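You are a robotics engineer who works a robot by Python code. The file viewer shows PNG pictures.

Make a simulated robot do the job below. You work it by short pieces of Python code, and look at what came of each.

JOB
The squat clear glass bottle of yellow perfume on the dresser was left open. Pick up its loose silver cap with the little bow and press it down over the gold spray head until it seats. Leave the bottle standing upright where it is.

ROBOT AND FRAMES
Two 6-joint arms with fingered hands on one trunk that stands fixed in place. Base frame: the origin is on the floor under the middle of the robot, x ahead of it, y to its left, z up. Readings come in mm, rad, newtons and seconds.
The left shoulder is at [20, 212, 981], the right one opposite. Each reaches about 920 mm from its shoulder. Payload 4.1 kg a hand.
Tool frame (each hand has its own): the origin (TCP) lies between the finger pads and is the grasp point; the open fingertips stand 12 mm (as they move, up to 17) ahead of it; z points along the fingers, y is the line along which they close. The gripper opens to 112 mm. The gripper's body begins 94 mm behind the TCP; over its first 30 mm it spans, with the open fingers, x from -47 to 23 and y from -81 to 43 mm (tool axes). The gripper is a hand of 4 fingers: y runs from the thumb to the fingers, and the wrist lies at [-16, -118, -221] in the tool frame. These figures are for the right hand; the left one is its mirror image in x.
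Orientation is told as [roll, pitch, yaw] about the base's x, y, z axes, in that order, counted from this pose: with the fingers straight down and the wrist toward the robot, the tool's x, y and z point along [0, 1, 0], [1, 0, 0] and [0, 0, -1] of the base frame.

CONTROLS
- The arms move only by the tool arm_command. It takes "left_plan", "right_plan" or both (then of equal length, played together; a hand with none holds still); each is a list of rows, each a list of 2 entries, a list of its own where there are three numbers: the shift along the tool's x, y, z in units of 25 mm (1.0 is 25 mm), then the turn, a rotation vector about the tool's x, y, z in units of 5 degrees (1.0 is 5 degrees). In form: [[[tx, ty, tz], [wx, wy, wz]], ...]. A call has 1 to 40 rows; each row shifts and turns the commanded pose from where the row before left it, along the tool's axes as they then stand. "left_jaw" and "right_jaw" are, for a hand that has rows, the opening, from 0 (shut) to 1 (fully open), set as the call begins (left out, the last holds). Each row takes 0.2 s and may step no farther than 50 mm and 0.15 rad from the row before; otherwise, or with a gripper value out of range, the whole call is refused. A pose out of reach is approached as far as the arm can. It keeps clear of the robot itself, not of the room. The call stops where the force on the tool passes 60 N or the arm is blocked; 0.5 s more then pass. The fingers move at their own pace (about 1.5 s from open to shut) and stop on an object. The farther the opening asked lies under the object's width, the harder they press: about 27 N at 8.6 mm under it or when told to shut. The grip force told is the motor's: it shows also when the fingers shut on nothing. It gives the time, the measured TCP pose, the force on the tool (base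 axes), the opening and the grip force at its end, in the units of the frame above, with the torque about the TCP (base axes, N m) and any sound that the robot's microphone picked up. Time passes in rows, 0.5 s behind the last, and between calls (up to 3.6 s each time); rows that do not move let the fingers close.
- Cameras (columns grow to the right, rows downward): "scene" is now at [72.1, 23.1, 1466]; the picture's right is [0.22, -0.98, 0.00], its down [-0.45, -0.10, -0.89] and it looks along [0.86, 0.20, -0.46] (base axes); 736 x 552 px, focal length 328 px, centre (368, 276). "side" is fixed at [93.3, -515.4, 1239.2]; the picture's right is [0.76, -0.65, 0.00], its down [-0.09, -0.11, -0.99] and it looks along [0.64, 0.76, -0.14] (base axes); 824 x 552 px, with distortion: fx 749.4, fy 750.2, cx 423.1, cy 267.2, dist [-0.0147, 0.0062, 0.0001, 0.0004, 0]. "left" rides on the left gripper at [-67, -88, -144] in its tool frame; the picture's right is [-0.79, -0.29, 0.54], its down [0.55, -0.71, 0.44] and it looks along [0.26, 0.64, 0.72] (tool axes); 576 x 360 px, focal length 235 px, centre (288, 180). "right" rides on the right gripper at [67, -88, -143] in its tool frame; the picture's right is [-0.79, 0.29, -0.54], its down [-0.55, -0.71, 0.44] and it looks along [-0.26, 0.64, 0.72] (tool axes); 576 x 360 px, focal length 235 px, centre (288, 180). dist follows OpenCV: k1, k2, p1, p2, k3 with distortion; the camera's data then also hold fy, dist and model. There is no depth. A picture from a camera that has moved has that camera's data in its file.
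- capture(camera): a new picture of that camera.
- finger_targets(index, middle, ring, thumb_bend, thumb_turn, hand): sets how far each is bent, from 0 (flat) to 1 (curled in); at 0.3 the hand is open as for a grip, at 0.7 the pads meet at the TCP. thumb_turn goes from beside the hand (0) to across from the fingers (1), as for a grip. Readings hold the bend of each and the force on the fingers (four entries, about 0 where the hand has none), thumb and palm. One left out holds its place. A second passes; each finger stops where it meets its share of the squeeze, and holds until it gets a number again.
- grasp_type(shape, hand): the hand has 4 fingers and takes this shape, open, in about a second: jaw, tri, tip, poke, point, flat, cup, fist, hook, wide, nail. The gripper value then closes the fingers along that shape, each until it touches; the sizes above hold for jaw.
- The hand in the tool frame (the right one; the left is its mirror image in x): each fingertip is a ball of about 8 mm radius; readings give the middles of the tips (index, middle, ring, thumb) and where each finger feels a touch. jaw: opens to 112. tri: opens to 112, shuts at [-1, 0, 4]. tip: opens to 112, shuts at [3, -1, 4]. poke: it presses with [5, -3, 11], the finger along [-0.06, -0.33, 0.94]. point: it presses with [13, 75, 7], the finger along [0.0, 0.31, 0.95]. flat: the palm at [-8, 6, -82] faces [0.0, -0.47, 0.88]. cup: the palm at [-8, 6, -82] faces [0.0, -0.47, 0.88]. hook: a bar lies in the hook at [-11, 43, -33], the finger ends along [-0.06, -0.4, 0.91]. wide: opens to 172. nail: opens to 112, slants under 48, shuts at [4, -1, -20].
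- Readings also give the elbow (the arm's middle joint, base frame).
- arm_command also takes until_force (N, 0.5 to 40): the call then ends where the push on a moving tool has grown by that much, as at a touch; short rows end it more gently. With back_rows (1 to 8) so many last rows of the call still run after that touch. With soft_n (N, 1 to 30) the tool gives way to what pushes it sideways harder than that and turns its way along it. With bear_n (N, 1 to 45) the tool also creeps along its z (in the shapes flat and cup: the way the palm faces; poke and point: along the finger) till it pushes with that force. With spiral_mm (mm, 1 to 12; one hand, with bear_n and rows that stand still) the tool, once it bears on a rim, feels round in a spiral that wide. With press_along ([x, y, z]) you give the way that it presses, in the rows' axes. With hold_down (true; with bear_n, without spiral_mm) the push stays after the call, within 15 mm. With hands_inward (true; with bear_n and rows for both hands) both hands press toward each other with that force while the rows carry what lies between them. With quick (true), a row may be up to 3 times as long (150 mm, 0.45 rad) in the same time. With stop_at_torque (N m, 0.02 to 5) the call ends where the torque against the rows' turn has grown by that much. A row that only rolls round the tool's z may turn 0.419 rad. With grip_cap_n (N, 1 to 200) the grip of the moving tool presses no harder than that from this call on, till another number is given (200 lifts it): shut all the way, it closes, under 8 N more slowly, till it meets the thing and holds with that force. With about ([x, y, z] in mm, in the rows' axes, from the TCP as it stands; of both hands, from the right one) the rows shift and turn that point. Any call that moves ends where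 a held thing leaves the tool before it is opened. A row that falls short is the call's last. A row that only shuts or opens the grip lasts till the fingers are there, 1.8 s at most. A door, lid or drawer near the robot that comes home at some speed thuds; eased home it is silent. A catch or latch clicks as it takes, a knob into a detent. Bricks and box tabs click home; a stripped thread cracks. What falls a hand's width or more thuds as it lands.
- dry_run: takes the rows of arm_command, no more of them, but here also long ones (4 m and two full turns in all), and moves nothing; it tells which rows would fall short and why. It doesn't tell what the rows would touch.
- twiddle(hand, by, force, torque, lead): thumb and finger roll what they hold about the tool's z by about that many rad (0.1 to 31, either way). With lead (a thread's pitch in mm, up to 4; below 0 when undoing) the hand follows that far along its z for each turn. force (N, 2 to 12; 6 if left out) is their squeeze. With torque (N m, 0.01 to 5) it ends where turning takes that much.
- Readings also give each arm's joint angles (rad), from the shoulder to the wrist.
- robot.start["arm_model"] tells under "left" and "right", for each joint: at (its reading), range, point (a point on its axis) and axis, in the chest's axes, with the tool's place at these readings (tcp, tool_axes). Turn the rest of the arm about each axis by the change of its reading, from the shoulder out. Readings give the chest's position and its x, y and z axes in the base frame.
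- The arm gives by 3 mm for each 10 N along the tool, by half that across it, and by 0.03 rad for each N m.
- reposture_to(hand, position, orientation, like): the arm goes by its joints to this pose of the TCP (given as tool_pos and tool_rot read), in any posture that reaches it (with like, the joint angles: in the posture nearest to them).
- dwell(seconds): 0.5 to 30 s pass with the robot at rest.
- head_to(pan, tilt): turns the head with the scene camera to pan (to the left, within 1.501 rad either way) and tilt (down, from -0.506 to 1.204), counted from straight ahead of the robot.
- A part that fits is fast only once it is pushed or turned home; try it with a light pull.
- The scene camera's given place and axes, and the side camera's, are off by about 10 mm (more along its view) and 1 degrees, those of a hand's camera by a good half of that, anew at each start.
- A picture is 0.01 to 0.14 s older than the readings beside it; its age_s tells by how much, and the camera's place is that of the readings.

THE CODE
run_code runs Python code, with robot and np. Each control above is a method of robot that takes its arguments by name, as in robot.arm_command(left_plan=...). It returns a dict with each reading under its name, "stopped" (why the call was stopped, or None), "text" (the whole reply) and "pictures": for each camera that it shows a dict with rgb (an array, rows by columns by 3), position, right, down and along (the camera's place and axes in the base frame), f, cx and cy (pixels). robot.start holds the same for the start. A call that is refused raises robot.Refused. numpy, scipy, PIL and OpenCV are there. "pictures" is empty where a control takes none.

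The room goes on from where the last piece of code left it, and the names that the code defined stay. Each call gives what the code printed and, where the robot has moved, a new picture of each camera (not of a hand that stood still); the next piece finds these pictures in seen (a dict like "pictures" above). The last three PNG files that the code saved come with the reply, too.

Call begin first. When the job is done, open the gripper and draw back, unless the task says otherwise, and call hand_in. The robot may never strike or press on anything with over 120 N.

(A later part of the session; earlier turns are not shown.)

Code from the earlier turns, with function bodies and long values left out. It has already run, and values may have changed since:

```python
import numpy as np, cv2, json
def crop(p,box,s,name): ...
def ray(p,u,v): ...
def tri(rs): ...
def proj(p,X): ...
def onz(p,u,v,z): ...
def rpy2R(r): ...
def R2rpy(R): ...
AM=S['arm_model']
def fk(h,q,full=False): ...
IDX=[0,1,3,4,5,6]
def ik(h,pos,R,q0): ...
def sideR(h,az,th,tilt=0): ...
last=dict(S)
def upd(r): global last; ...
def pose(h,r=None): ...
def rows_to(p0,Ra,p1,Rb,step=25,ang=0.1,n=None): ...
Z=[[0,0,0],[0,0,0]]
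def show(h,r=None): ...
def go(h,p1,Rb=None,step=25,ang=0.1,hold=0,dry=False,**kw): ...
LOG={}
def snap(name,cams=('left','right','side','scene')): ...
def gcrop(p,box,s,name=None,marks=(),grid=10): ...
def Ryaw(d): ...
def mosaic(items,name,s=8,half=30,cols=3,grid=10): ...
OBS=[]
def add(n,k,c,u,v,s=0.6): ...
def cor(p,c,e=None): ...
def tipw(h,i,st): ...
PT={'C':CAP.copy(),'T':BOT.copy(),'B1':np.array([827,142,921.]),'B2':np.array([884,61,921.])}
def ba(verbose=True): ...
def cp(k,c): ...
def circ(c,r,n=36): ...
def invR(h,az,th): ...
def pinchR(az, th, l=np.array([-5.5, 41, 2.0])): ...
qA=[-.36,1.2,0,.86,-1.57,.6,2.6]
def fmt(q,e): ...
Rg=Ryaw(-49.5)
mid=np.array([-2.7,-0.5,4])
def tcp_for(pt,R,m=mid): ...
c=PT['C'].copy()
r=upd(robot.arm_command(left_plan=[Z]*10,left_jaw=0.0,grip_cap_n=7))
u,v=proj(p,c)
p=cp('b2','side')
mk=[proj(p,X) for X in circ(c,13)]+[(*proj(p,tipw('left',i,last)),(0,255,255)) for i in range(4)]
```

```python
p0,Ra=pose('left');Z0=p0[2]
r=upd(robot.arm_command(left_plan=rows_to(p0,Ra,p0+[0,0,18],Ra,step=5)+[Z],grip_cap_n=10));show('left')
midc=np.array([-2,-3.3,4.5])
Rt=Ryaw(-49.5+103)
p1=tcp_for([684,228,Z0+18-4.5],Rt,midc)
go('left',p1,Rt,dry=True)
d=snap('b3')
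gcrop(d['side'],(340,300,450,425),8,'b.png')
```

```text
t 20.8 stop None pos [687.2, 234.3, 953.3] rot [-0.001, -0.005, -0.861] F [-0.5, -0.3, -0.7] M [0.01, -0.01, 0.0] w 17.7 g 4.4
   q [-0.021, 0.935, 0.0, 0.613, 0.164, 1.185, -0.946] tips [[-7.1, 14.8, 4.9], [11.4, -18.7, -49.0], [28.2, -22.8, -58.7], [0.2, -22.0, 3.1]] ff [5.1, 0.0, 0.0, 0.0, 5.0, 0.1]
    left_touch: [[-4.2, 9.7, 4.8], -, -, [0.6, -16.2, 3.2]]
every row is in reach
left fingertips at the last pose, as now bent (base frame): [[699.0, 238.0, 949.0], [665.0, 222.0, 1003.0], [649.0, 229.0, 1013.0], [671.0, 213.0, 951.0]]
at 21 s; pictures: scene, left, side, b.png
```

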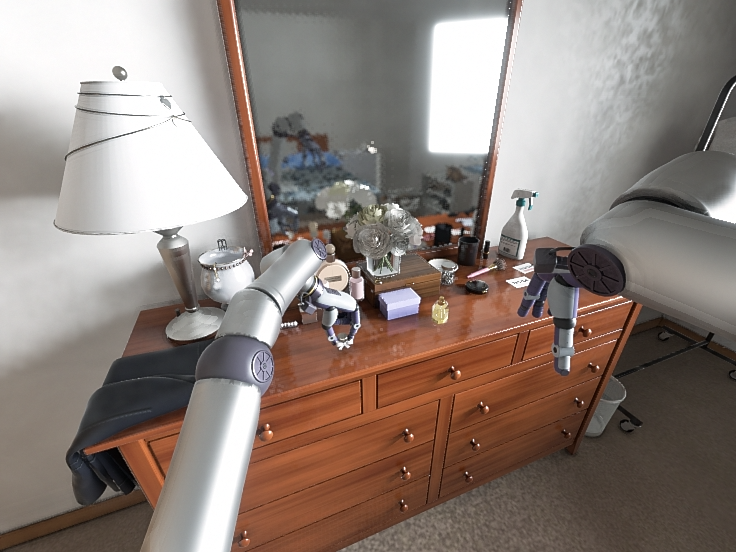

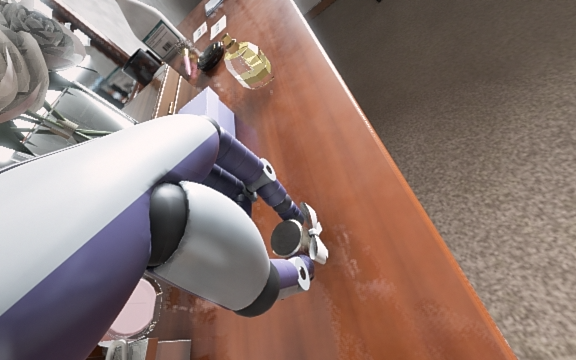

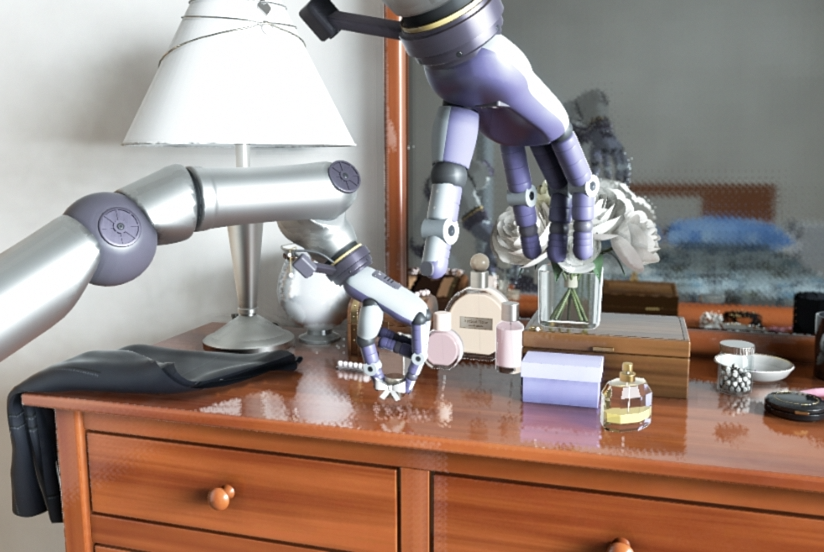

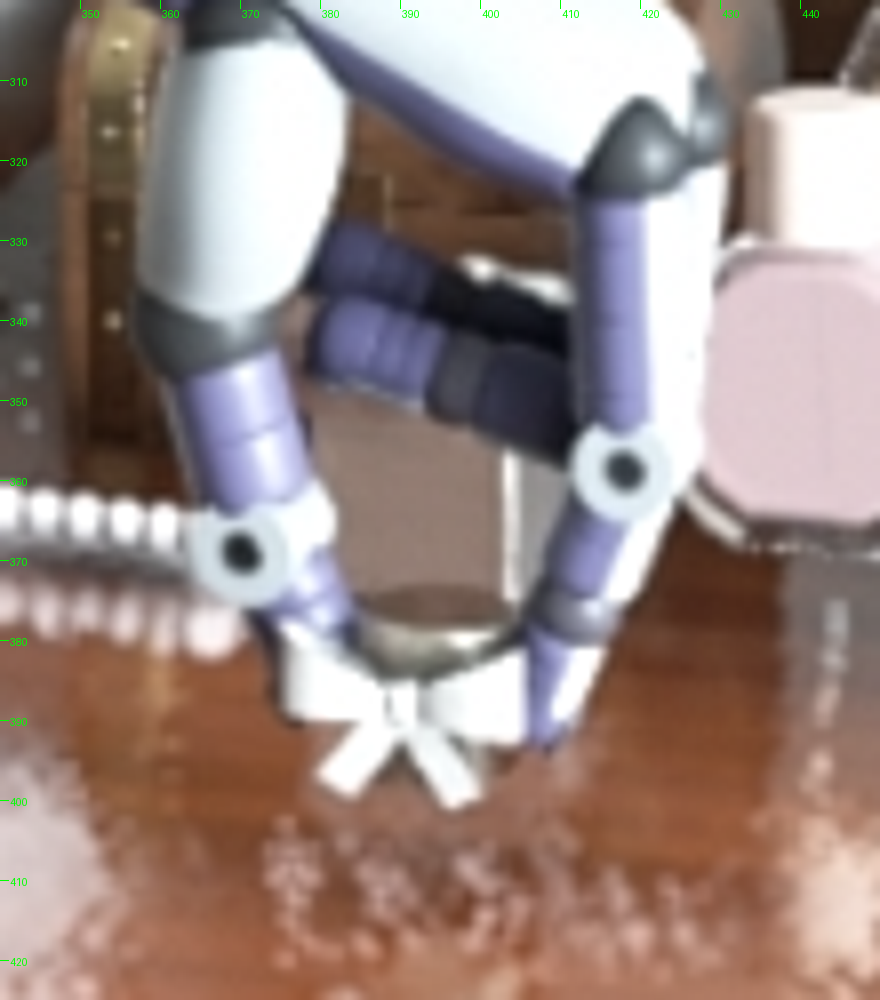

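```python
go('left',p1,Rt,ang=0.08,hold=1)
p0,Ra=pose('left')
r=go('left',[p0[0],p0[1],Z0-3],Ra,step=1.5,until_force=2)
d=snap('b4')
gcrop(d['side'],(340,320,450,425),8,'b.png')
```

```text
t 26.1 stop None pos [685.1, 230.7, 953.4] rot [0.006, 0.004, 0.927] F [0.3, 0.2, 0.5] M [-0.04, 0.04, 0.0] w 15.5 g 4.0
   q [-0.269, 0.857, 0.0, 1.216, -1.063, 1.143, 1.637] tips [[-6.8, 14.0, 4.7], [10.8, -20.2, -50.2], [28.5, -24.1, -60.3], [-0.7, -22.8, 3.9]] ff [5.2, 0.0, 0.0, 0.0, 4.9, 0.0]
    left_touch: [[-4.0, 9.7, 5.1], -, -, [0.9, -15.6, 3.5]]
t 29.4 stop stopped in row 14 (left hand): the force on the tool changed by as much as was asked; the commanded pose now lies on the row's line, as far along as the tool got pos [685.4, 231.4, 936.3] rot [0.006, 0.004, 0.927] F [-0.4, 0.2, 1.0] M [-0.02, 0.03, -0.02] w 15.5 g 4.5
   q [-0.257, 0.864, 0.0, 1.262, -1.089, 1.108, 1.681] tips [[-6.8, 14.0, 4.7], [10.8, -20.2, -50.2], [28.5, -24.1, -60.3], [-0.7, -22.8, 3.9]] ff [5.4, 0.1, 0.1, 0.0, 5.2, 0.0]
    left_touch: [[-4.1, 8.5, 5.1], -, -, [1.4, -16.0, 4.6]]
at 29 s; pictures: scene, left, side, b.png
```

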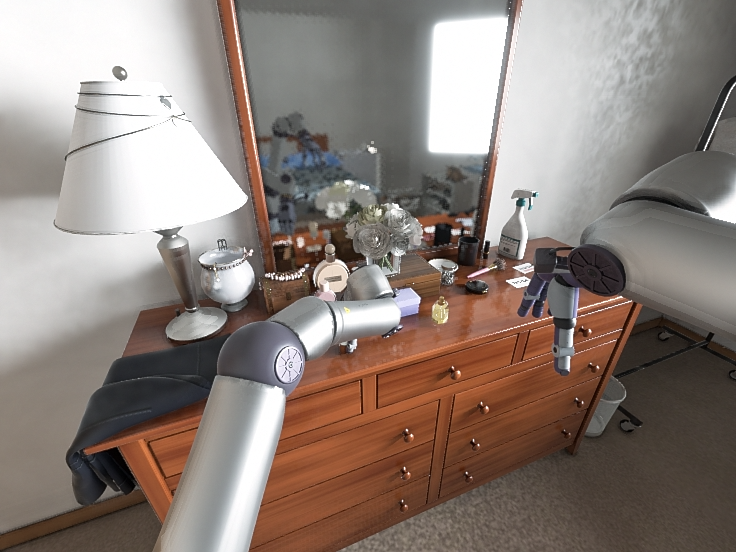

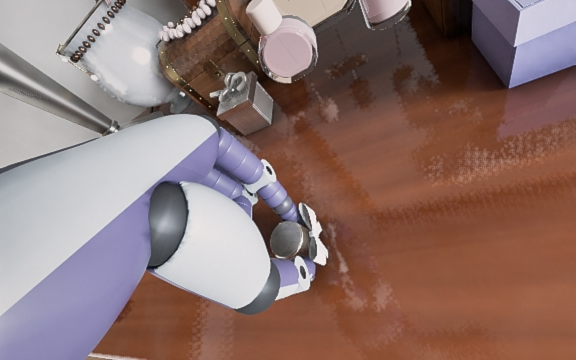

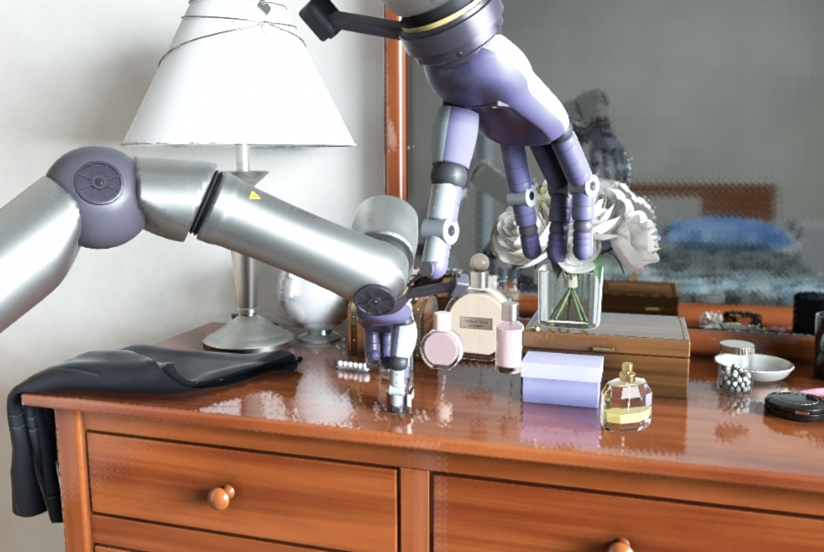

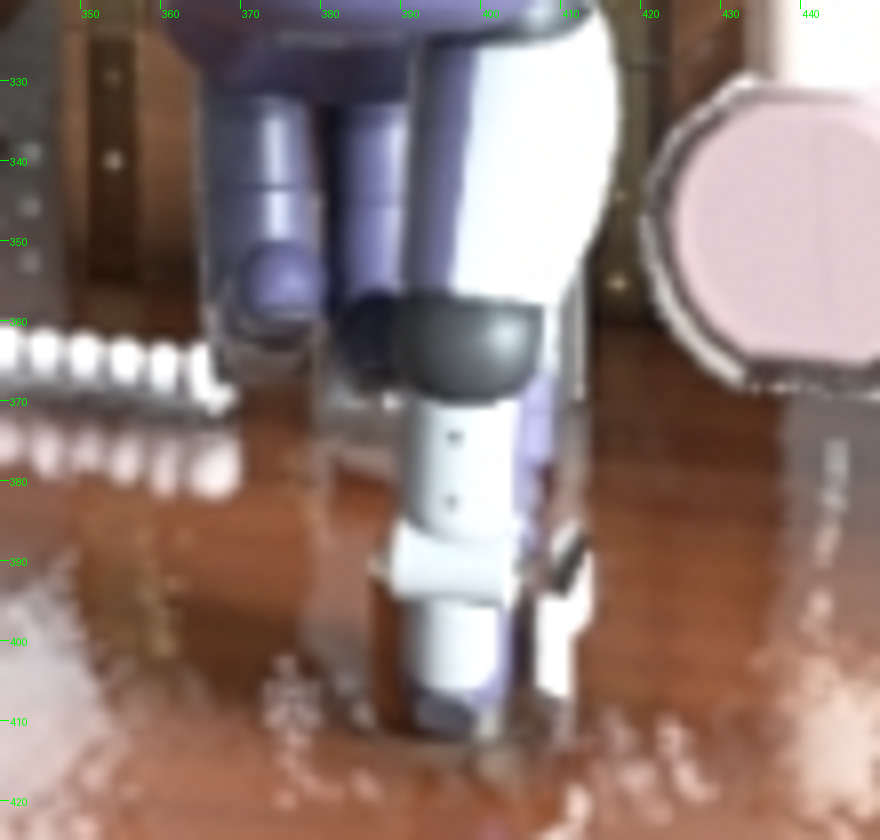

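```python
r=upd(robot.arm_command(left_plan=[Z]*5,left_jaw=0.45));show('left')
p0,Ra=pose('left')
go('left',p0+[0,0,40],Ra,step=8)
d=snap('c1')
go('left',p0+[-25,0,80],Ra,step=15)
for tt in (0.97,0.92,0.87,0.8):
    r=upd(robot.finger_targets(index=0.6,middle=1.0,ring=1.0,thumb_bend=0.6,thumb_turn=tt,hand='left'))
    print(tt,r['left_bend'],r['left_fingertips'],r['left_finger forces'],r['left_gripper_width'],r['left_shape'])
gcrop(d['left'],(260,180,360,280),8,'a.png')
gcrop(d['side'],(340,340,450,425),8,'b.png')
```

```text
t 31.6 stop None pos [685.4, 231.4, 936.0] rot [0.006, 0.004, 0.927] F [0.0, -0.1, 0.2] M [0.0, 0.0, -0.01] w 51.0 g 0.0
   q [-0.257, 0.864, 0.0, 1.262, -1.089, 1.108, 1.681] tips [[-8.7, 32.3, 4.9], [11.2, -16.0, -34.8], [26.6, -21.6, -45.5], [-0.6, -33.3, 2.5]] ff [0.1, 0.0, 0.1, 0.0, 0.0, 0.1]
t 33.0 stop None pos [684.0, 231.1, 977.7] rot [0.006, 0.004, 0.927] F [0.0, -0.9, -0.1] M [0.04, 0.0, 0.02] w 51.0 g 0.2
   q [-0.284, 0.85, 0.0, 1.154, -1.033, 1.19, 1.578] tips [[-8.7, 32.3, 4.9], [11.2, -16.0, -34.8], [26.6, -21.6, -45.5], [-0.6, -33.3, 2.5]] ff [0.0, 0.0, 0.0, 0.0, 0.0, 0.1]
t 34.0 stop None pos [660.6, 230.9, 1013.1] rot [0.005, 0.004, 0.925] F [-0.4, -0.6, -0.6] M [0.01, 0.03, -0.03] w 51.0 g 0.1
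   q [-0.319, 0.759, 0.0, 1.213, -1.016, 1.232, 1.567] tips [[-8.7, 32.3, 4.9], [11.2, -16.0, -34.8], [26.6, -21.6, -45.5], [-0.6, -33.3, 2.5]] ff [0.1, 0.0, 0.0, 0.0, 0.0, 0.0]
0.97 [0.6, 0.99, 1.0, 0.59, 0.99] [[-7.9, 21.4, 5.0], [10.6, -23.0, -48.5], [27.2, -27.7, -55.6], [-4.0, -24.5, 3.0]] [0.0, 0.1, 0.0, 0.0, 0.0, 0.0] 30.4 fingers
0.92 [0.6, 1.0, 1.0, 0.61, 0.95] [[-7.9, 21.4, 5.0], [10.5, -24.6, -49.5], [27.2, -27.7, -55.6], [-12.3, -23.5, 3.5]] [0.0, 0.0, 0.0, 0.0, 0.0, 0.1] 30.5 fingers
0.87 [0.6, 1.0, 1.0, 0.6, 0.92] [[-7.9, 21.4, 5.0], [10.5, -24.6, -49.5], [27.2, -27.7, -55.6], [-17.5, -24.1, 2.8]] [0.0, 0.0, 0.0, 0.0, 0.0, 0.0] 31.8 fingers
0.8 [0.6, 1.0, 1.0, 0.61, 0.91] [[-7.9, 21.4, 5.0], [10.5, -24.6, -49.5], [27.2, -27.7, -55.6], [-20.3, -25.5, 3.5]] [0.0, 0.0, 0.0, 0.0, 0.1, 0.1] 32.6 fingers
at 39 s; pictures: scene, left, side, a.png, b.png
```

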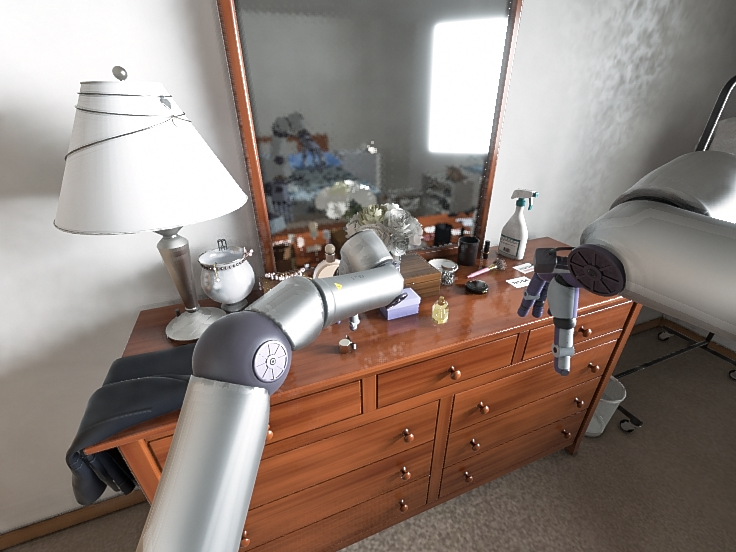

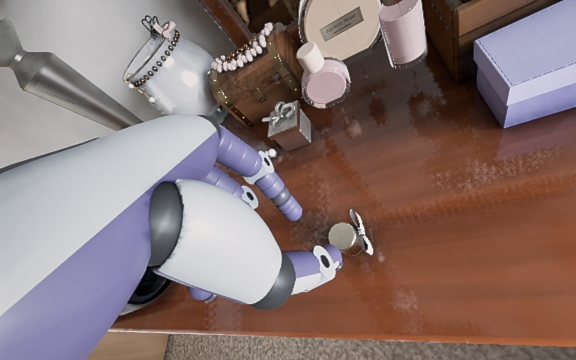

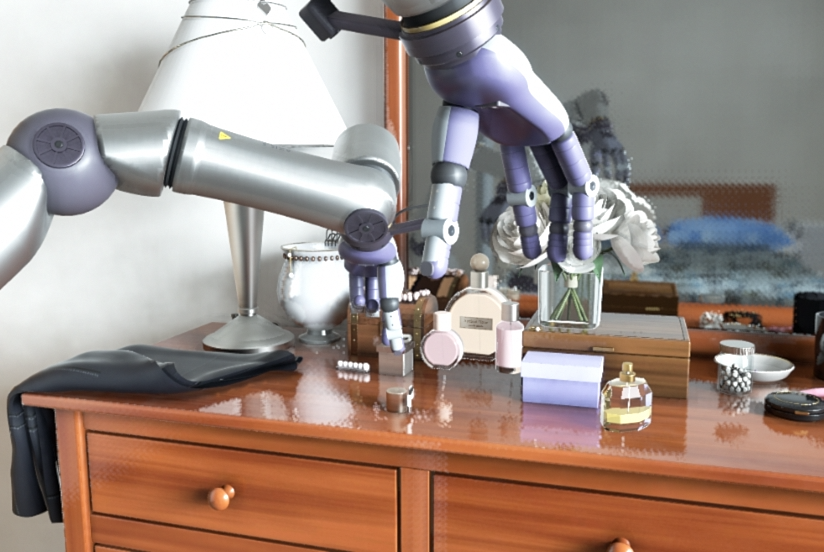

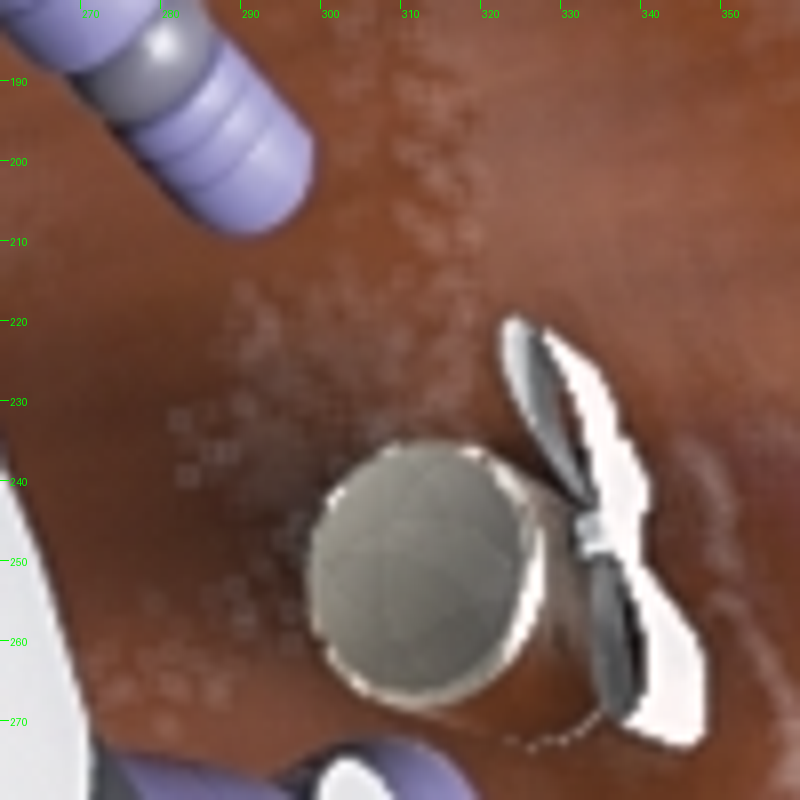

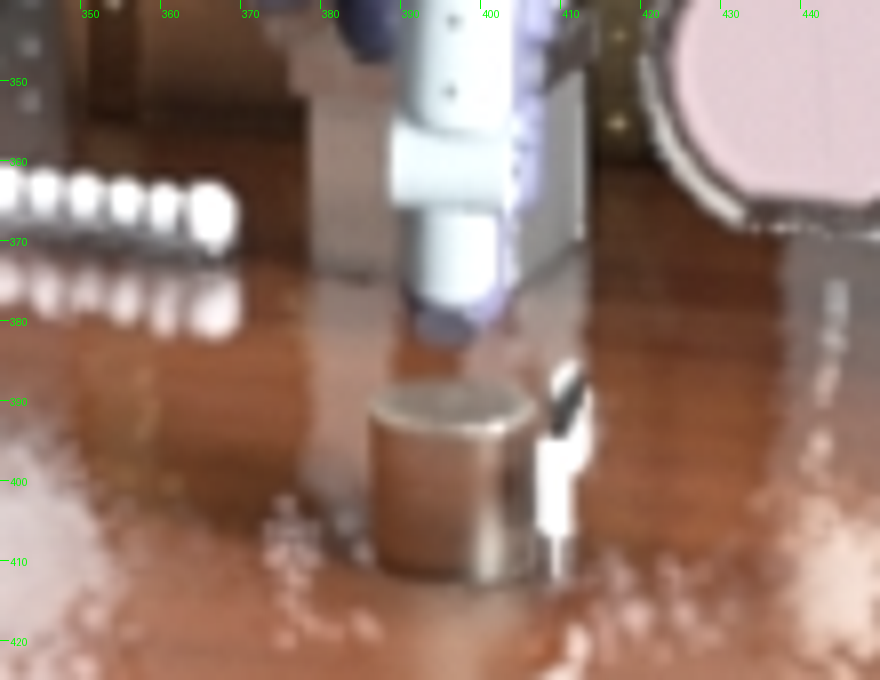

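```python
add('C2','c1','left',313.2,251.7);add('C2','c1','side',396.5,390.5)
add('C','b1','left',300.3,243.4)
add(('left',0),'b1','left',290,200.5,0.9)
r=upd(robot.finger_targets(index=0.52,thumb_bend=0.52,thumb_turn=0.945,hand='left'));print(r['left_bend'],r['left_fingertips'])
L=np.array([0,42,2.]);MID=np.array([-8,-1.5,4.])
for th in (34,36,38,40):
    for az in (-40,-45,-50):
        R=pinchR(az,th,L)
        print('A',th,az,'above',fmt(*ik('left',tcp_for(PT['T']+[0,0,25],R,MID),R,qA)),' seated',fmt(*ik('left',tcp_for(PT['T']+[0,0,-3],R,MID),R,qA)))
Rs=pinchR(-45,37,L)
for pt in ([800,40,1050],[815,20,1040],[830,10,1040]):
    print(pt,fmt(*ik('left',tcp_for(pt,Rs,MID),Rs,qA)))
go('left',tcp_for([815,20,1045],Rs,MID),Rs,dry=True)
def pathchk(h,qa,qb,n=10):
    for t in np.linspace(0,1,n+1):
        q=np.array(qa)*(1-t)+np.array(qb)*t;p,R,pts=fk(h,q,True)
        print(round(t,1),p.round(),'z',R[:,2].round(2),'wrist',pts[5].round())
qb,e=ik('left',tcp_for([815,20,1045],Rs,MID),Rs,qA)
pathchk('left',last['left_joint angles'],qb,5)
```

```text
[0.53, 1.0, 1.0, 0.53, 0.96] [[-8.9, 31.8, 4.7], [10.5, -24.6, -49.5], [27.2, -27.7, -55.6], [-8.1, -35.1, 4.1]]
A 34 -40 above [-0.34  1.14  0.93 -1.66  0.54  2.7 ] ok  seated [-0.31  1.16  0.99 -1.8   0.53  2.85] ok
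A 34 -45 above [-0.31  1.12  0.96 -1.68  0.43  2.67] ok  seated [-0.28  1.14  1.01 -1.85  0.42  2.84] ok
A 34 -50 above [-0.28  1.11  0.96 -1.65  0.33  2.59] ok  seated [-0.25  1.13  1.01 -1.87  0.31  2.81] ok
A 36 -40 above [-0.36  1.16  0.87 -1.54  0.57  2.56] ok  seated [-0.33  1.17  0.94 -1.68  0.54  2.72] ok
A 36 -45 above [-0.33  1.14  0.9  -1.54  0.46  2.51] ok  seated [-0.3   1.15  0.97 -1.71  0.44  2.69] ok
A 36 -50 above [-0.31  1.13  0.9  -1.47  0.37  2.4 ] ok  seated [-0.27  1.14  0.97 -1.7   0.34  2.63] ok
A 38 -40 above [-0.38  1.19  0.79 -1.41  0.6   2.41] ok  seated [-0.35  1.19  0.88 -1.56  0.57  2.58] ok
A 38 -45 above [-0.35  1.16  0.83 -1.39  0.5   2.35] ok  seated [-0.32  1.16  0.92 -1.57  0.47  2.54] ok
A 38 -50 above [-0.33  1.15  0.82 -1.3   0.42  2.21] ok  seated [-0.29  1.15  0.92 -1.53  0.37  2.44] ok
A 40 -40 above [-0.39  1.24  0.66 -1.27  0.66  2.24] ok  seated [-0.36  1.22  0.81 -1.44  0.6   2.43] ok
A 40 -45 above [-0.37  1.2   0.72 -1.24  0.56  2.17] ok  seated [-0.34  1.19  0.85 -1.43  0.5   2.38] ok
A 40 -50 above [-0.35  1.19  0.71 -1.13  0.49  2.01] ok  seated [-0.32  1.17  0.85 -1.36  0.42  2.26] ok
[800, 40, 1050] [-0.28  0.84  1.37 -1.89  0.45  2.88] ok
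[815, 20, 1040] [-0.31  0.92  1.27 -1.82  0.47  2.81] ok
[830, 10, 1040] [-0.33  0.99  1.14 -1.69  0.47  2.68] ok
every row is in reach
left fingertips at the last pose, as now bent (base frame): [[839.0, 44.0, 1048.0], [760.0, 41.0, 1063.0], [747.0, 48.0, 1054.0], [794.0, -4.0, 1046.0]]
0.0 [ 660.  231. 1014.] z [-0.01  0.   -1.  ] wrist [ 577.  146. 1236.]
0.2 [ 712.  211. 1023.] z [ 0.22 -0.03 -0.97] wrist [ 583.  131. 1223.]
0.4 [ 755.  179. 1034.] z [ 0.41 -0.11 -0.9 ] wrist [ 587.  115. 1209.]
0.6 [ 787.  135. 1042.] z [ 0.55 -0.23 -0.81] wrist [ 589.   98. 1193.]
0.8 [ 806.   83. 1045.] z [ 0.61 -0.37 -0.7 ] wrist [ 591.   81. 1176.]
1.0 [ 810.   27. 1041.] z [ 0.6  -0.53 -0.6 ] wrist [ 591.   64. 1158.]
at 40 s; pictures: scene, left, side
```

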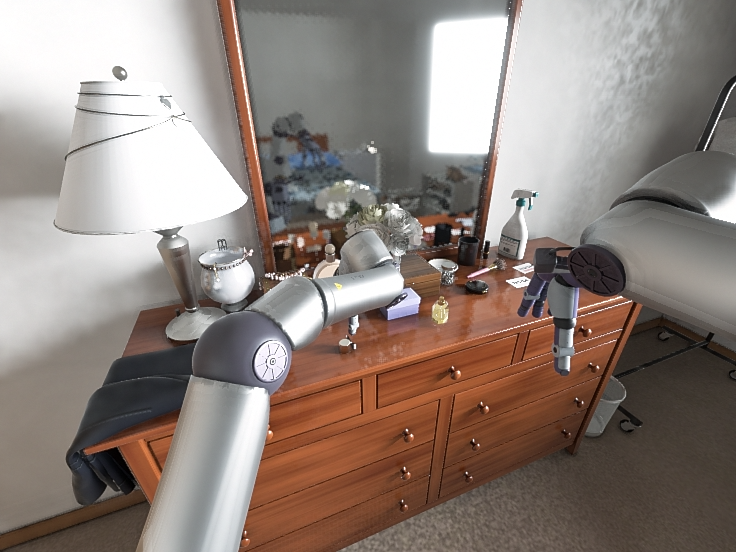

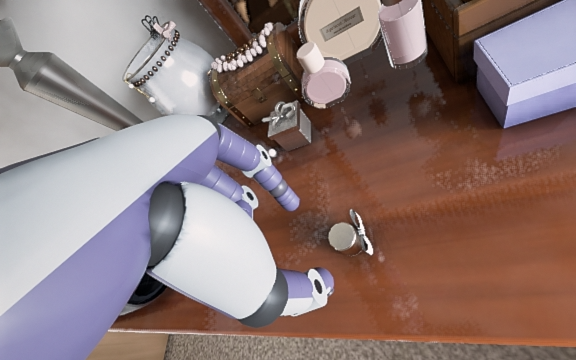

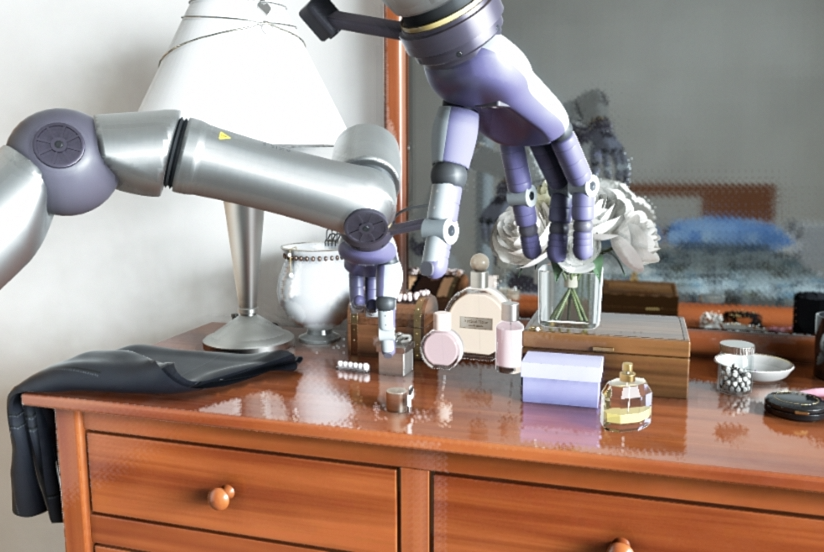

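```python
snap('c2')
Rs=pinchR(-45,39,L)
go('left',tcp_for([815,25,1045],Rs,MID),Rs,step=15,hold=1)
d=snap('d1')
p=cp('d1','left');u,v=proj(p,PT['T']);print(u,v)
gcrop(p,(u-45,v-45,u+65,v+65),8,'a.png',[(u,v)])
for pt in ([0,0,25],[0,0,-5]): go('left',tcp_for(PT['T']+pt,Rs,MID),Rs,dry=True)
```

```text
t 43.8 stop None pos [809.7, 31.9, 1043.7] rot [-0.892, -0.028, 0.829] F [0.1, 1.1, -0.2] M [-0.01, 0.02, 0.0] w 52.8 g 0.0
   q [-0.326, 0.925, 0.0, 1.225, -1.672, 0.489, 2.653] tips [[-9.1, 32.0, 4.6], [10.5, -24.6, -49.5], [27.2, -27.7, -55.6], [-8.1, -35.1, 4.1]] ff [0.0, 0.1, 0.0, 0.0, 0.0, 0.1]
325.87917296097095 250.88557299929727
every row is in reach
left fingertips at the last pose, as now bent (base frame): [[886.0, 24.0, 1021.0], [806.0, 19.0, 1038.0], [793.0, 27.0, 1029.0], [838.0, -25.0, 1019.0]]
every row is in reach
left fingertips at the last pose, as now bent (base frame): [[886.0, 24.0, 991.0], [806.0, 19.0, 1008.0], [793.0, 27.0, 999.0], [838.0, -25.0, 989.0]]
at 44 s; pictures: scene, left, side, a.png
```

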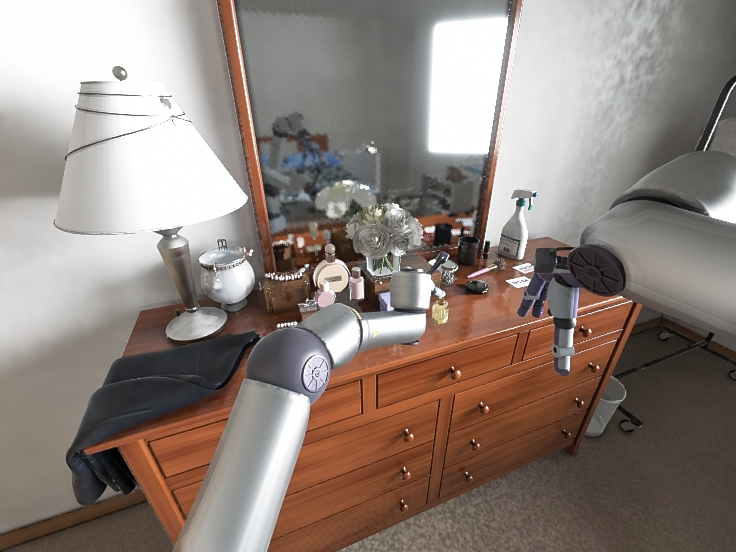

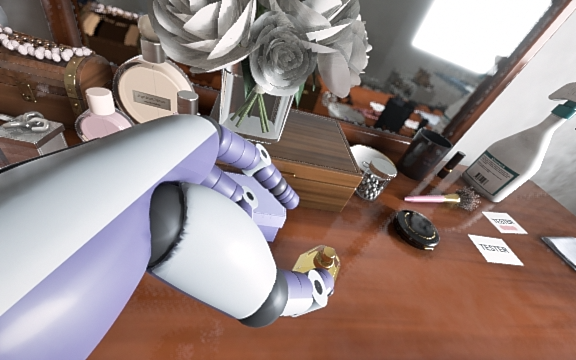

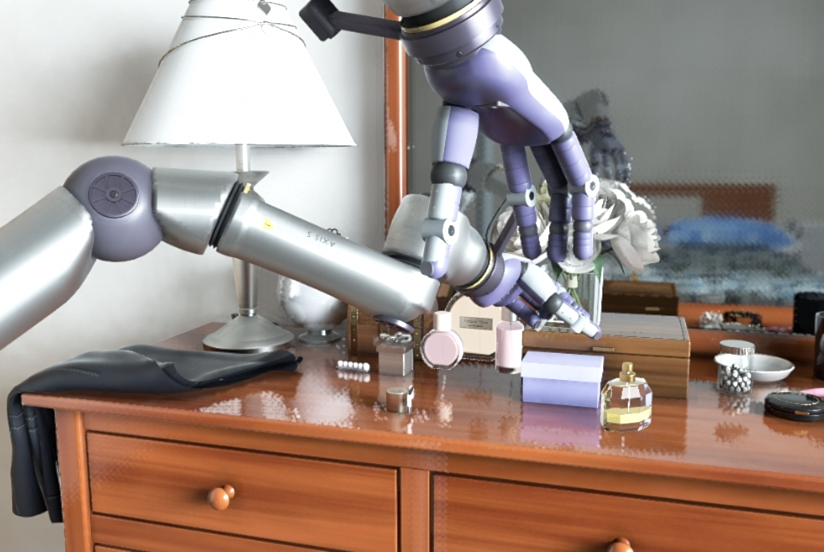

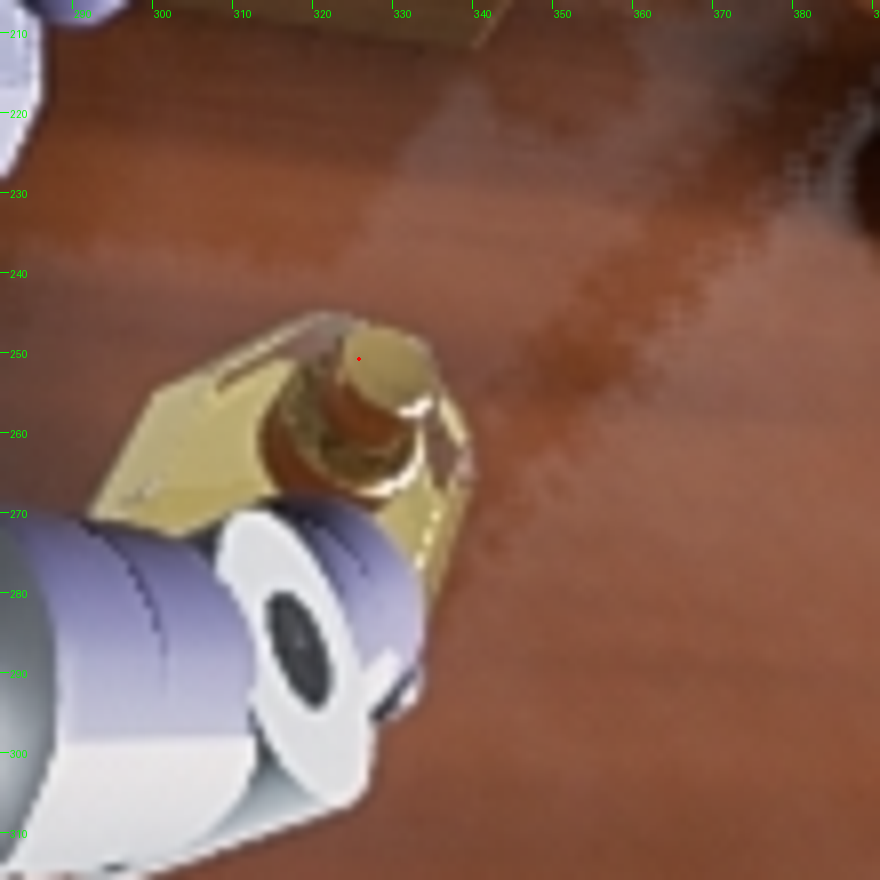

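```python
add('T','d1','left',329.6,252.6)
go('left',tcp_for([835,-20,1030],Rs,MID),Rs,step=12,hold=1)
d=snap('d2')
go('left',tcp_for([859,-3,1022],Rs,MID),Rs,step=10,hold=1)
d=snap('d3')
mosaic([(LOG[k]['left'],proj(cp(k,'left'),PT['T']-[0,0,8]),[proj(cp(k,'left'),PT['T'])]) for k in ('d2','d3')],'a.png',s=11,half=30,cols=2)
p=cp('d3','side');mk=[(*proj(p,tipw('left',i,last)),(0,255,255)) for i in range(4)]+[proj(p,PT['T'])]
gcrop(p,(520,290,680,440),7,'b.png',mk)
```

```text
t 45.4 stop None pos [831.1, -11.7, 1026.3] rot [-0.888, -0.025, 0.816] F [0.5, 0.6, -0.7] M [0.01, 0.02, -0.02] w 52.8 g 0.0
   q [-0.384, 1.084, 0.0, 0.986, -1.492, 0.527, 2.477] tips [[-8.3, 32.8, 5.1], [10.5, -24.6, -49.5], [27.2, -27.7, -55.6], [-8.1, -35.1, 4.1]] ff [0.0, 0.0, 0.0, 0.0, 0.0, 0.0]
t 46.4 stop None pos [854.5, 1.9, 1019.8] rot [-0.895, -0.033, 0.823] F [-0.1, -0.3, 0.7] M [0.01, -0.02, 0.0] w 52.8 g 0.0
   q [-0.363, 1.182, 0.0, 0.785, -1.339, 0.531, 2.286] tips [[-8.3, 32.8, 5.1], [10.5, -24.6, -49.5], [27.2, -27.7, -55.6], [-8.1, -35.1, 4.1]] ff [0.0, 0.1, 0.0, 0.1, 0.0, 0.0]
at 46 s; pictures: scene, left, side, a.png, b.png
```

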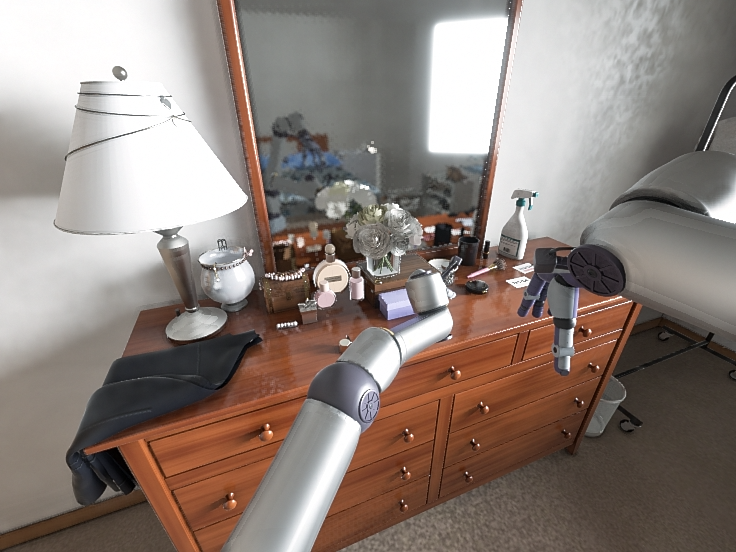

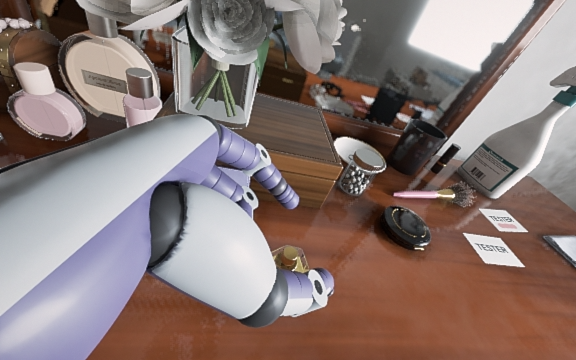

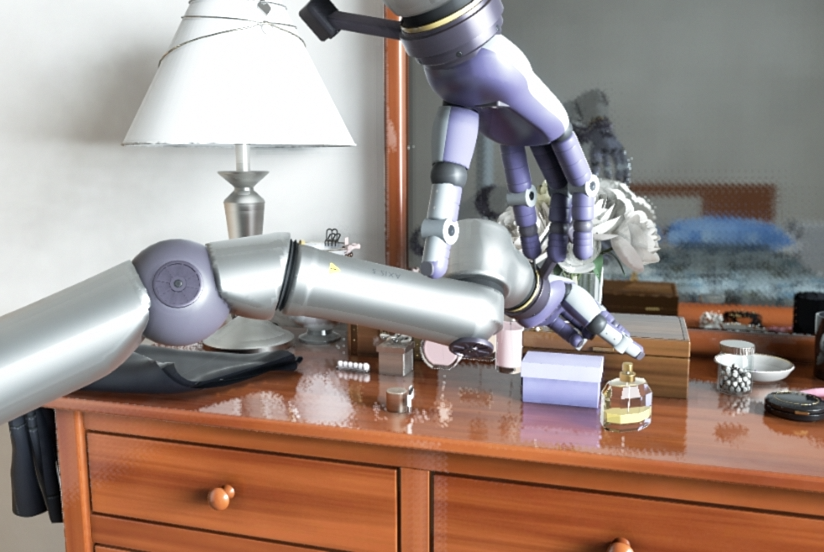

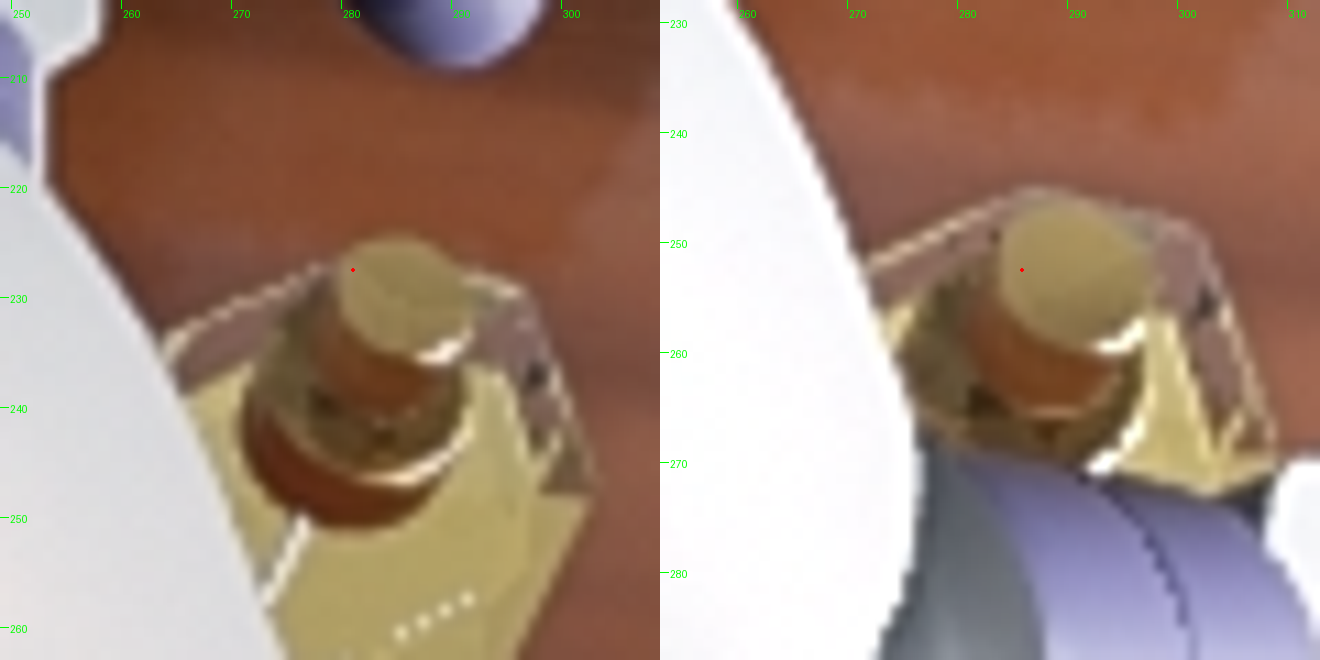

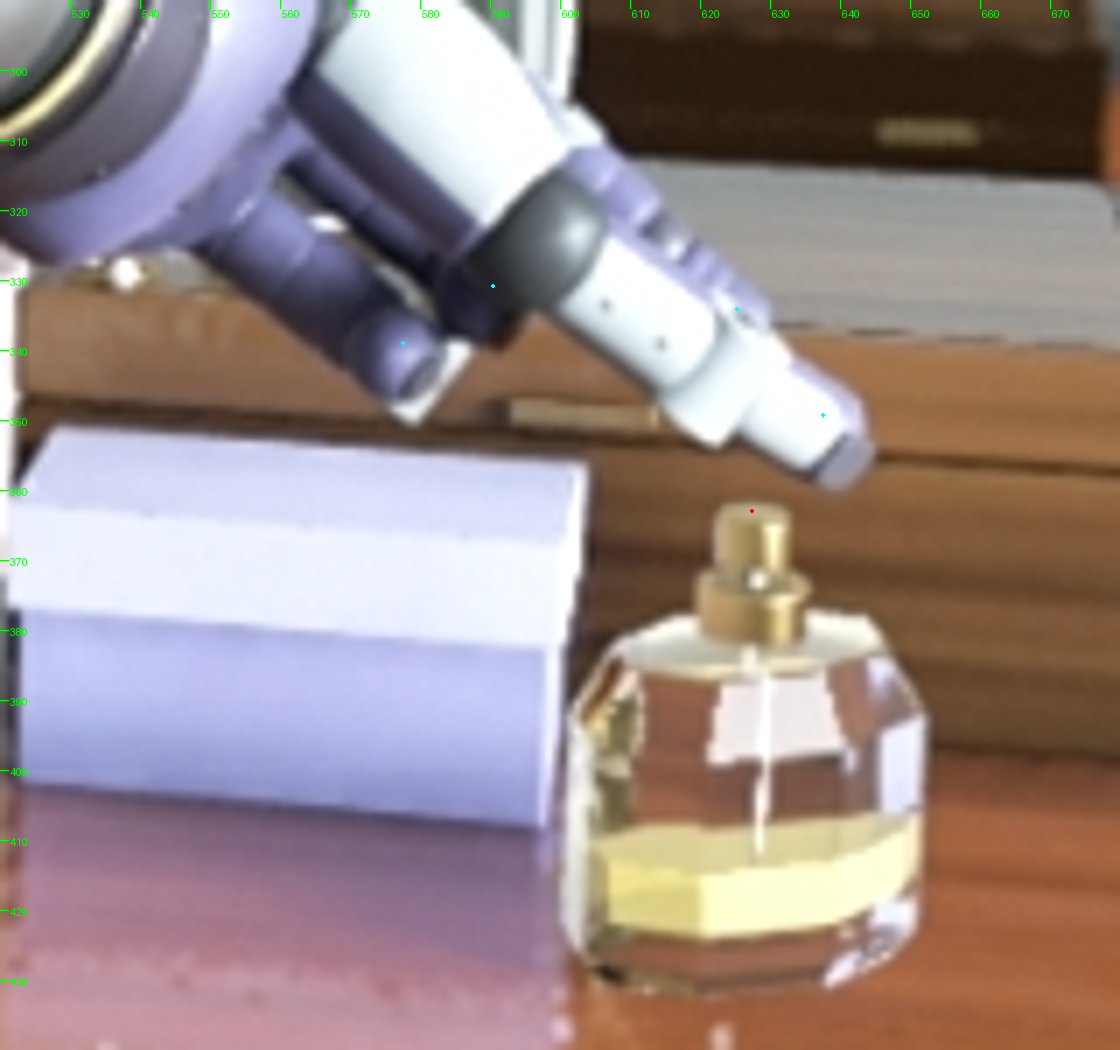

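```python
add('T','d2','left',285.8,230.2,0.5);add('T','d3','left',290.8,253.1,0.5)
add(('left',3),'d3','side',636.8,351.3,1.0);add(('left',2),'d3','side',576.5,340.5,1.0)
add(('left',0),'b1','side',418.5,385.3,0.8);add(('left',3),'b1','side',370.3,380.2,0.8)
add('C2','c2','left',342.3,236.5,1.0)
ba(0.9)
p0,Ra=pose('left',LOG['d3']['state'])
o,dd=ray(cp('d3','side'),579,350.3)
for yy in (15,25,30):
    t=(yy-(o-p0)@Ra[:,1])/(dd@Ra[:,1]);X=o+t*dd;print(yy,Ra.T@(X-p0),X[2]-(p0+Ra@MID)[2])
# right camera viewing poses
def camtool(h):
    st=LOG['a0']['state'];p0,Ra=pose(h,st);p=LOG['a0'][h]
    return Ra.T@(p['position']-p0),Ra.T@np.c_[p['right'],p['down'],p['along']]
ct,Ct=camtool('right');print(ct,Ct)
```

```text
left [-2.372 -4.118  8.41 ] [ 0.255  0.346 -0.366]
right [ 4.438  1.54  -3.582] [-0.383  0.279  0.163]
side [-0.065 -6.952 -3.209] [-0.243  0.311 -0.069]
scene [ -3.225   0.178 -16.885] [-0.029 -0.015  0.663]
B1 [834.198 142.095 917.375] [1.047 0.721 1.037]
B2 [888.978  58.403 917.403] [1.384 0.765 1.037]
C [684.022 231.72  942.263] [0.418 0.35  0.774]
C2 [682.663 227.382 942.744] [0.512 0.8   1.058]
T [859.686  -4.003 997.458] [0.919 0.423 0.977]
('C', 'a1', 'left') [1.241 0.439]
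('C', 'a3', 'left') [-0.298 -0.948]
(('left', 0), 'a2', 'left') [0.257 2.181]
(('left', 0), 'a1', 'left') [0.535 1.971]
('T', 'd2', 'left') [-0.48  -1.093]
('T', 'd3', 'left') [-0.069  0.969]
(('left', 3), 'd3', 'side') [-0.92  -0.728]
15 [ 39.845  15.    -31.261] -14.720376316380907
25 [ 41.068  25.    -28.06 ] -17.344364898102867
30 [ 41.679  30.    -26.46 ] -18.656359188963734
[  66.662  -87.662 -143.176] [[-0.792 -0.553 -0.257]
 [ 0.288 -0.71   0.642]
 [-0.538  0.435  0.722]]
at 46 s; pictures: none, as the robot has not moved
```

```python
OBS[:]=[o if not(o[0]==('left',0) and o[2]=='left') else (*o[:5],3.0) for o in OBS]
ba(1.0)
from scipy.optimize import minimize
nrm=np.array([np.cos(np.radians(33.5)),np.sin(np.radians(33.5)),0]);E0=np.array([645,155,0.])
handpts=np.array([[12,63,12],[-34,64,8],[0,-64,10],[-52,43,-80],[26,43,-80],[-47,-81,-94],[23,-81,-94],[67,-88,-143],[90,-95,-150],[-16,-118,-221],[-40,80,-30],[25,80,-30]],float)
qL,_=ik('left',tcp_for(PT['T']+[0,0,10],Rs,MID),Rs,qA);_,_,ptsL=fk('left',qL,True)
Lpts=np.array([ptsL[3]*(1-t)+ptsL[5]*t for t in np.linspace(0,1,6)]+[[755,-15,1155],[800,20,1060],PT['T'],[630,20,1090]])
rg=np.array(AM['right']['range'])[IDX]
def evalq(x,detail=False):
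    q=np.zeros(7);q[IDX]=x;p,R,pts=fk('right',q,True)
    c=p+R@ct;M=R@Ct;d=M.T@(PT['T']-c)
    if d[2]<10: return 1e4-d[2]
    u,v=288+235*d[0]/d[2],180+235*d[1]/d[2]
    W=np.r_[p+handpts@R.T,[pts[5],(pts[5]+pts[3])/2]]
    pen=0
    for w,rad in zip(W,[10]*9+[50,10,10,90,55]):
        ins=(w-E0)@nrm+rad+30; up=917+45+rad-w[2]
        pen+=max(0,min(ins,up))**2
        pen+=max(0,110+rad-np.min(np.linalg.norm(Lpts-w,axis=1)))**2
    pen+=max(0,70-u)**2+max(0,u-230)**2+max(0,60-v)**2+max(0,v-220)**2
    pen+=1e4*(np.sum(np.maximum(0,rg[:,0]+.15-x)**2)+np.sum(np.maximum(0,x-rg[:,1]+.15)**2)+max(0,.55-x[2])**2+max(0,.3-abs(x[4]))**2)
    dv=c-PT['T'];az=np.degrees(np.arctan2(dv[1],dv[0]))%360;el=np.degrees(np.arcsin(dv[2]/np.linalg.norm(dv)))
    if detail: return dict(q=q.round(2),p=p.round(),cam=c.round(),uv=(round(u),round(v)),dist=round(np.linalg.norm(dv)),az=round(az),el=round(el),pen=round(pen,1),z=R[:,2].round(2),y=R[:,1].round(2),low=W[:,2].min().round())
    return pen+np.linalg.norm(dv)+3*abs(az-255)+3*max(0,el-8)+3*max(0,2-el)
rng=np.random.default_rng(0);res=[]
for i in range(14):
    x0=np.array([rng.uniform(-.3,.5),rng.uniform(.6,1.2),rng.uniform(.7,1.5),rng.uniform(-2,2),rng.uniform(-1.5,1.5),rng.uniform(-2.5,2.5)])
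    s=minimize(evalq,x0,method='SLSQP',options=dict(maxiter=120),bounds=rg)
    res.append((s.fun,s.x))
for f,x in sorted(res,key=lambda a:a[0])[:8]: print(round(f),evalq(x,True))
```

```text
left [-2.735 -5.089  7.774] [ 0.168  0.346 -0.369]
right [ 4.298  1.186 -3.216] [-0.346  0.296  0.166]
side [ 0.077 -6.479 -2.305] [-0.206  0.295 -0.139]
scene [ -3.23    0.167 -15.619] [-0.006 -0.012  0.647]
B1 [834.397 142.119 918.102] [1.049 0.748 1.058]
B2 [888.869  58.506 918.137] [1.376 0.786 1.056]
C [684.146 231.526 942.923] [0.414 0.362 0.845]
C2 [682.963 227.73  942.933] [0.528 0.817 1.062]
T [859.363  -3.6   998.181] [0.909 0.494 0.981]
('C', 'a1', 'left') [1.163 0.434]
(('left', 0), 'a2', 'left') [0.676 2.933]
(('left', 0), 'a1', 'left') [0.958 2.727]
(('left', 0), 'a1', 'side') [-0.255  0.98 ]
('T', 'd2', 'left') [-0.404 -1.017]
('T', 'd3', 'left') [0.013 1.07 ]
277 {'q': array([-0.03,  1.13,  0.  ,  0.55,  0.62,  1.3 ,  1.62]), 'p': array([714., -57., 949.]), 'cam': array([ 750., -213., 1031.]), 'uv': (70, 220), 'dist': 239, 'az': 242, 'el': 8, 'pen': np.float64(0.2), 'z': array([0.19, 0.98, 0.04]), 'y': array([ 0.03,  0.04, -1.  ]), 'low': np.float64(867.0)}
294 {'q': array([0.08, 1.17, 0.  , 0.55, 1.16, 1.48, 1.46]), 'p': array([ 693.,  -55., 1018.]), 'cam': array([ 740., -229., 1011.]), 'uv': (126, 107), 'dist': 255, 'az': 242, 'el': 3, 'pen': np.float64(0.3), 'z': array([0.12, 0.83, 0.54]), 'y': array([ 0.02,  0.54, -0.84]), 'low': np.float64(933.0)}
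314 {'q': array([-0.05,  1.16,  0.  ,  0.54,  0.4 ,  0.29, -0.58]), 'p': array([ 865., -175.,  949.]), 'cam': array([ 704., -161., 1029.]), 'uv': (97, 60), 'dist': 223, 'az': 225, 'el': 8, 'pen': np.float64(1.0), 'z': array([ 0.51,  0.29, -0.81]), 'y': array([0.83, 0.08, 0.56]), 'low': np.float64(906.0)}
316 {'q': array([-0.08,  1.17,  0.  ,  0.54,  0.09,  0.29, -0.24]), 'p': array([ 868., -178.,  953.]), 'cam': array([ 712., -156., 1042.]), 'uv': (71, 60), 'dist': 216, 'az': 226, 'el': 12, 'pen': np.float64(1.3), 'z': array([ 0.48,  0.27, -0.83]), 'y': array([0.86, 0.04, 0.51]), 'low': np.float64(912.0)}
323 {'q': array([ 0.04,  1.13,  0.  ,  0.55,  1.13,  0.3 , -1.37]), 'p': array([ 871., -197.,  962.]), 'cam': array([ 698., -183., 1010.]), 'uv': (70, 60), 'dist': 242, 'az': 228, 'el': 3, 'pen': np.float64(0.3), 'z': array([ 0.65,  0.29, -0.7 ]), 'y': array([0.71, 0.09, 0.7 ]), 'low': np.float64(910.0)}
330 {'q': array([-0.16,  1.  ,  0.  ,  0.9 ,  0.89, -0.3 , -1.18]), 'p': array([ 853., -173.,  983.]), 'cam': array([ 692., -102., 1025.]), 'uv': (70, 60), 'dist': 196, 'az': 211, 'el': 8, 'pen': np.float64(0.4), 'z': array([ 0.69, -0.01, -0.72]), 'y': array([ 0.72, -0.02,  0.69]), 'low': np.float64(931.0)}
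879 {'q': array([-2.13, -1.33,  0.  ,  0.55,  0.89, -1.86,  2.66]), 'p': array([ 500., -610.,  995.]), 'cam': array([ 380., -628., 1129.]), 'uv': (70, 60), 'dist': 798, 'az': 233, 'el': 9, 'pen': np.float64(8.8), 'z': array([ 0.21,  0.55, -0.81]), 'y': array([ 0.98, -0.06,  0.21]), 'low': np.float64(974.0)}
9990 9990.000136975614
at 46 s; pictures: none, as the robot has not moved
```

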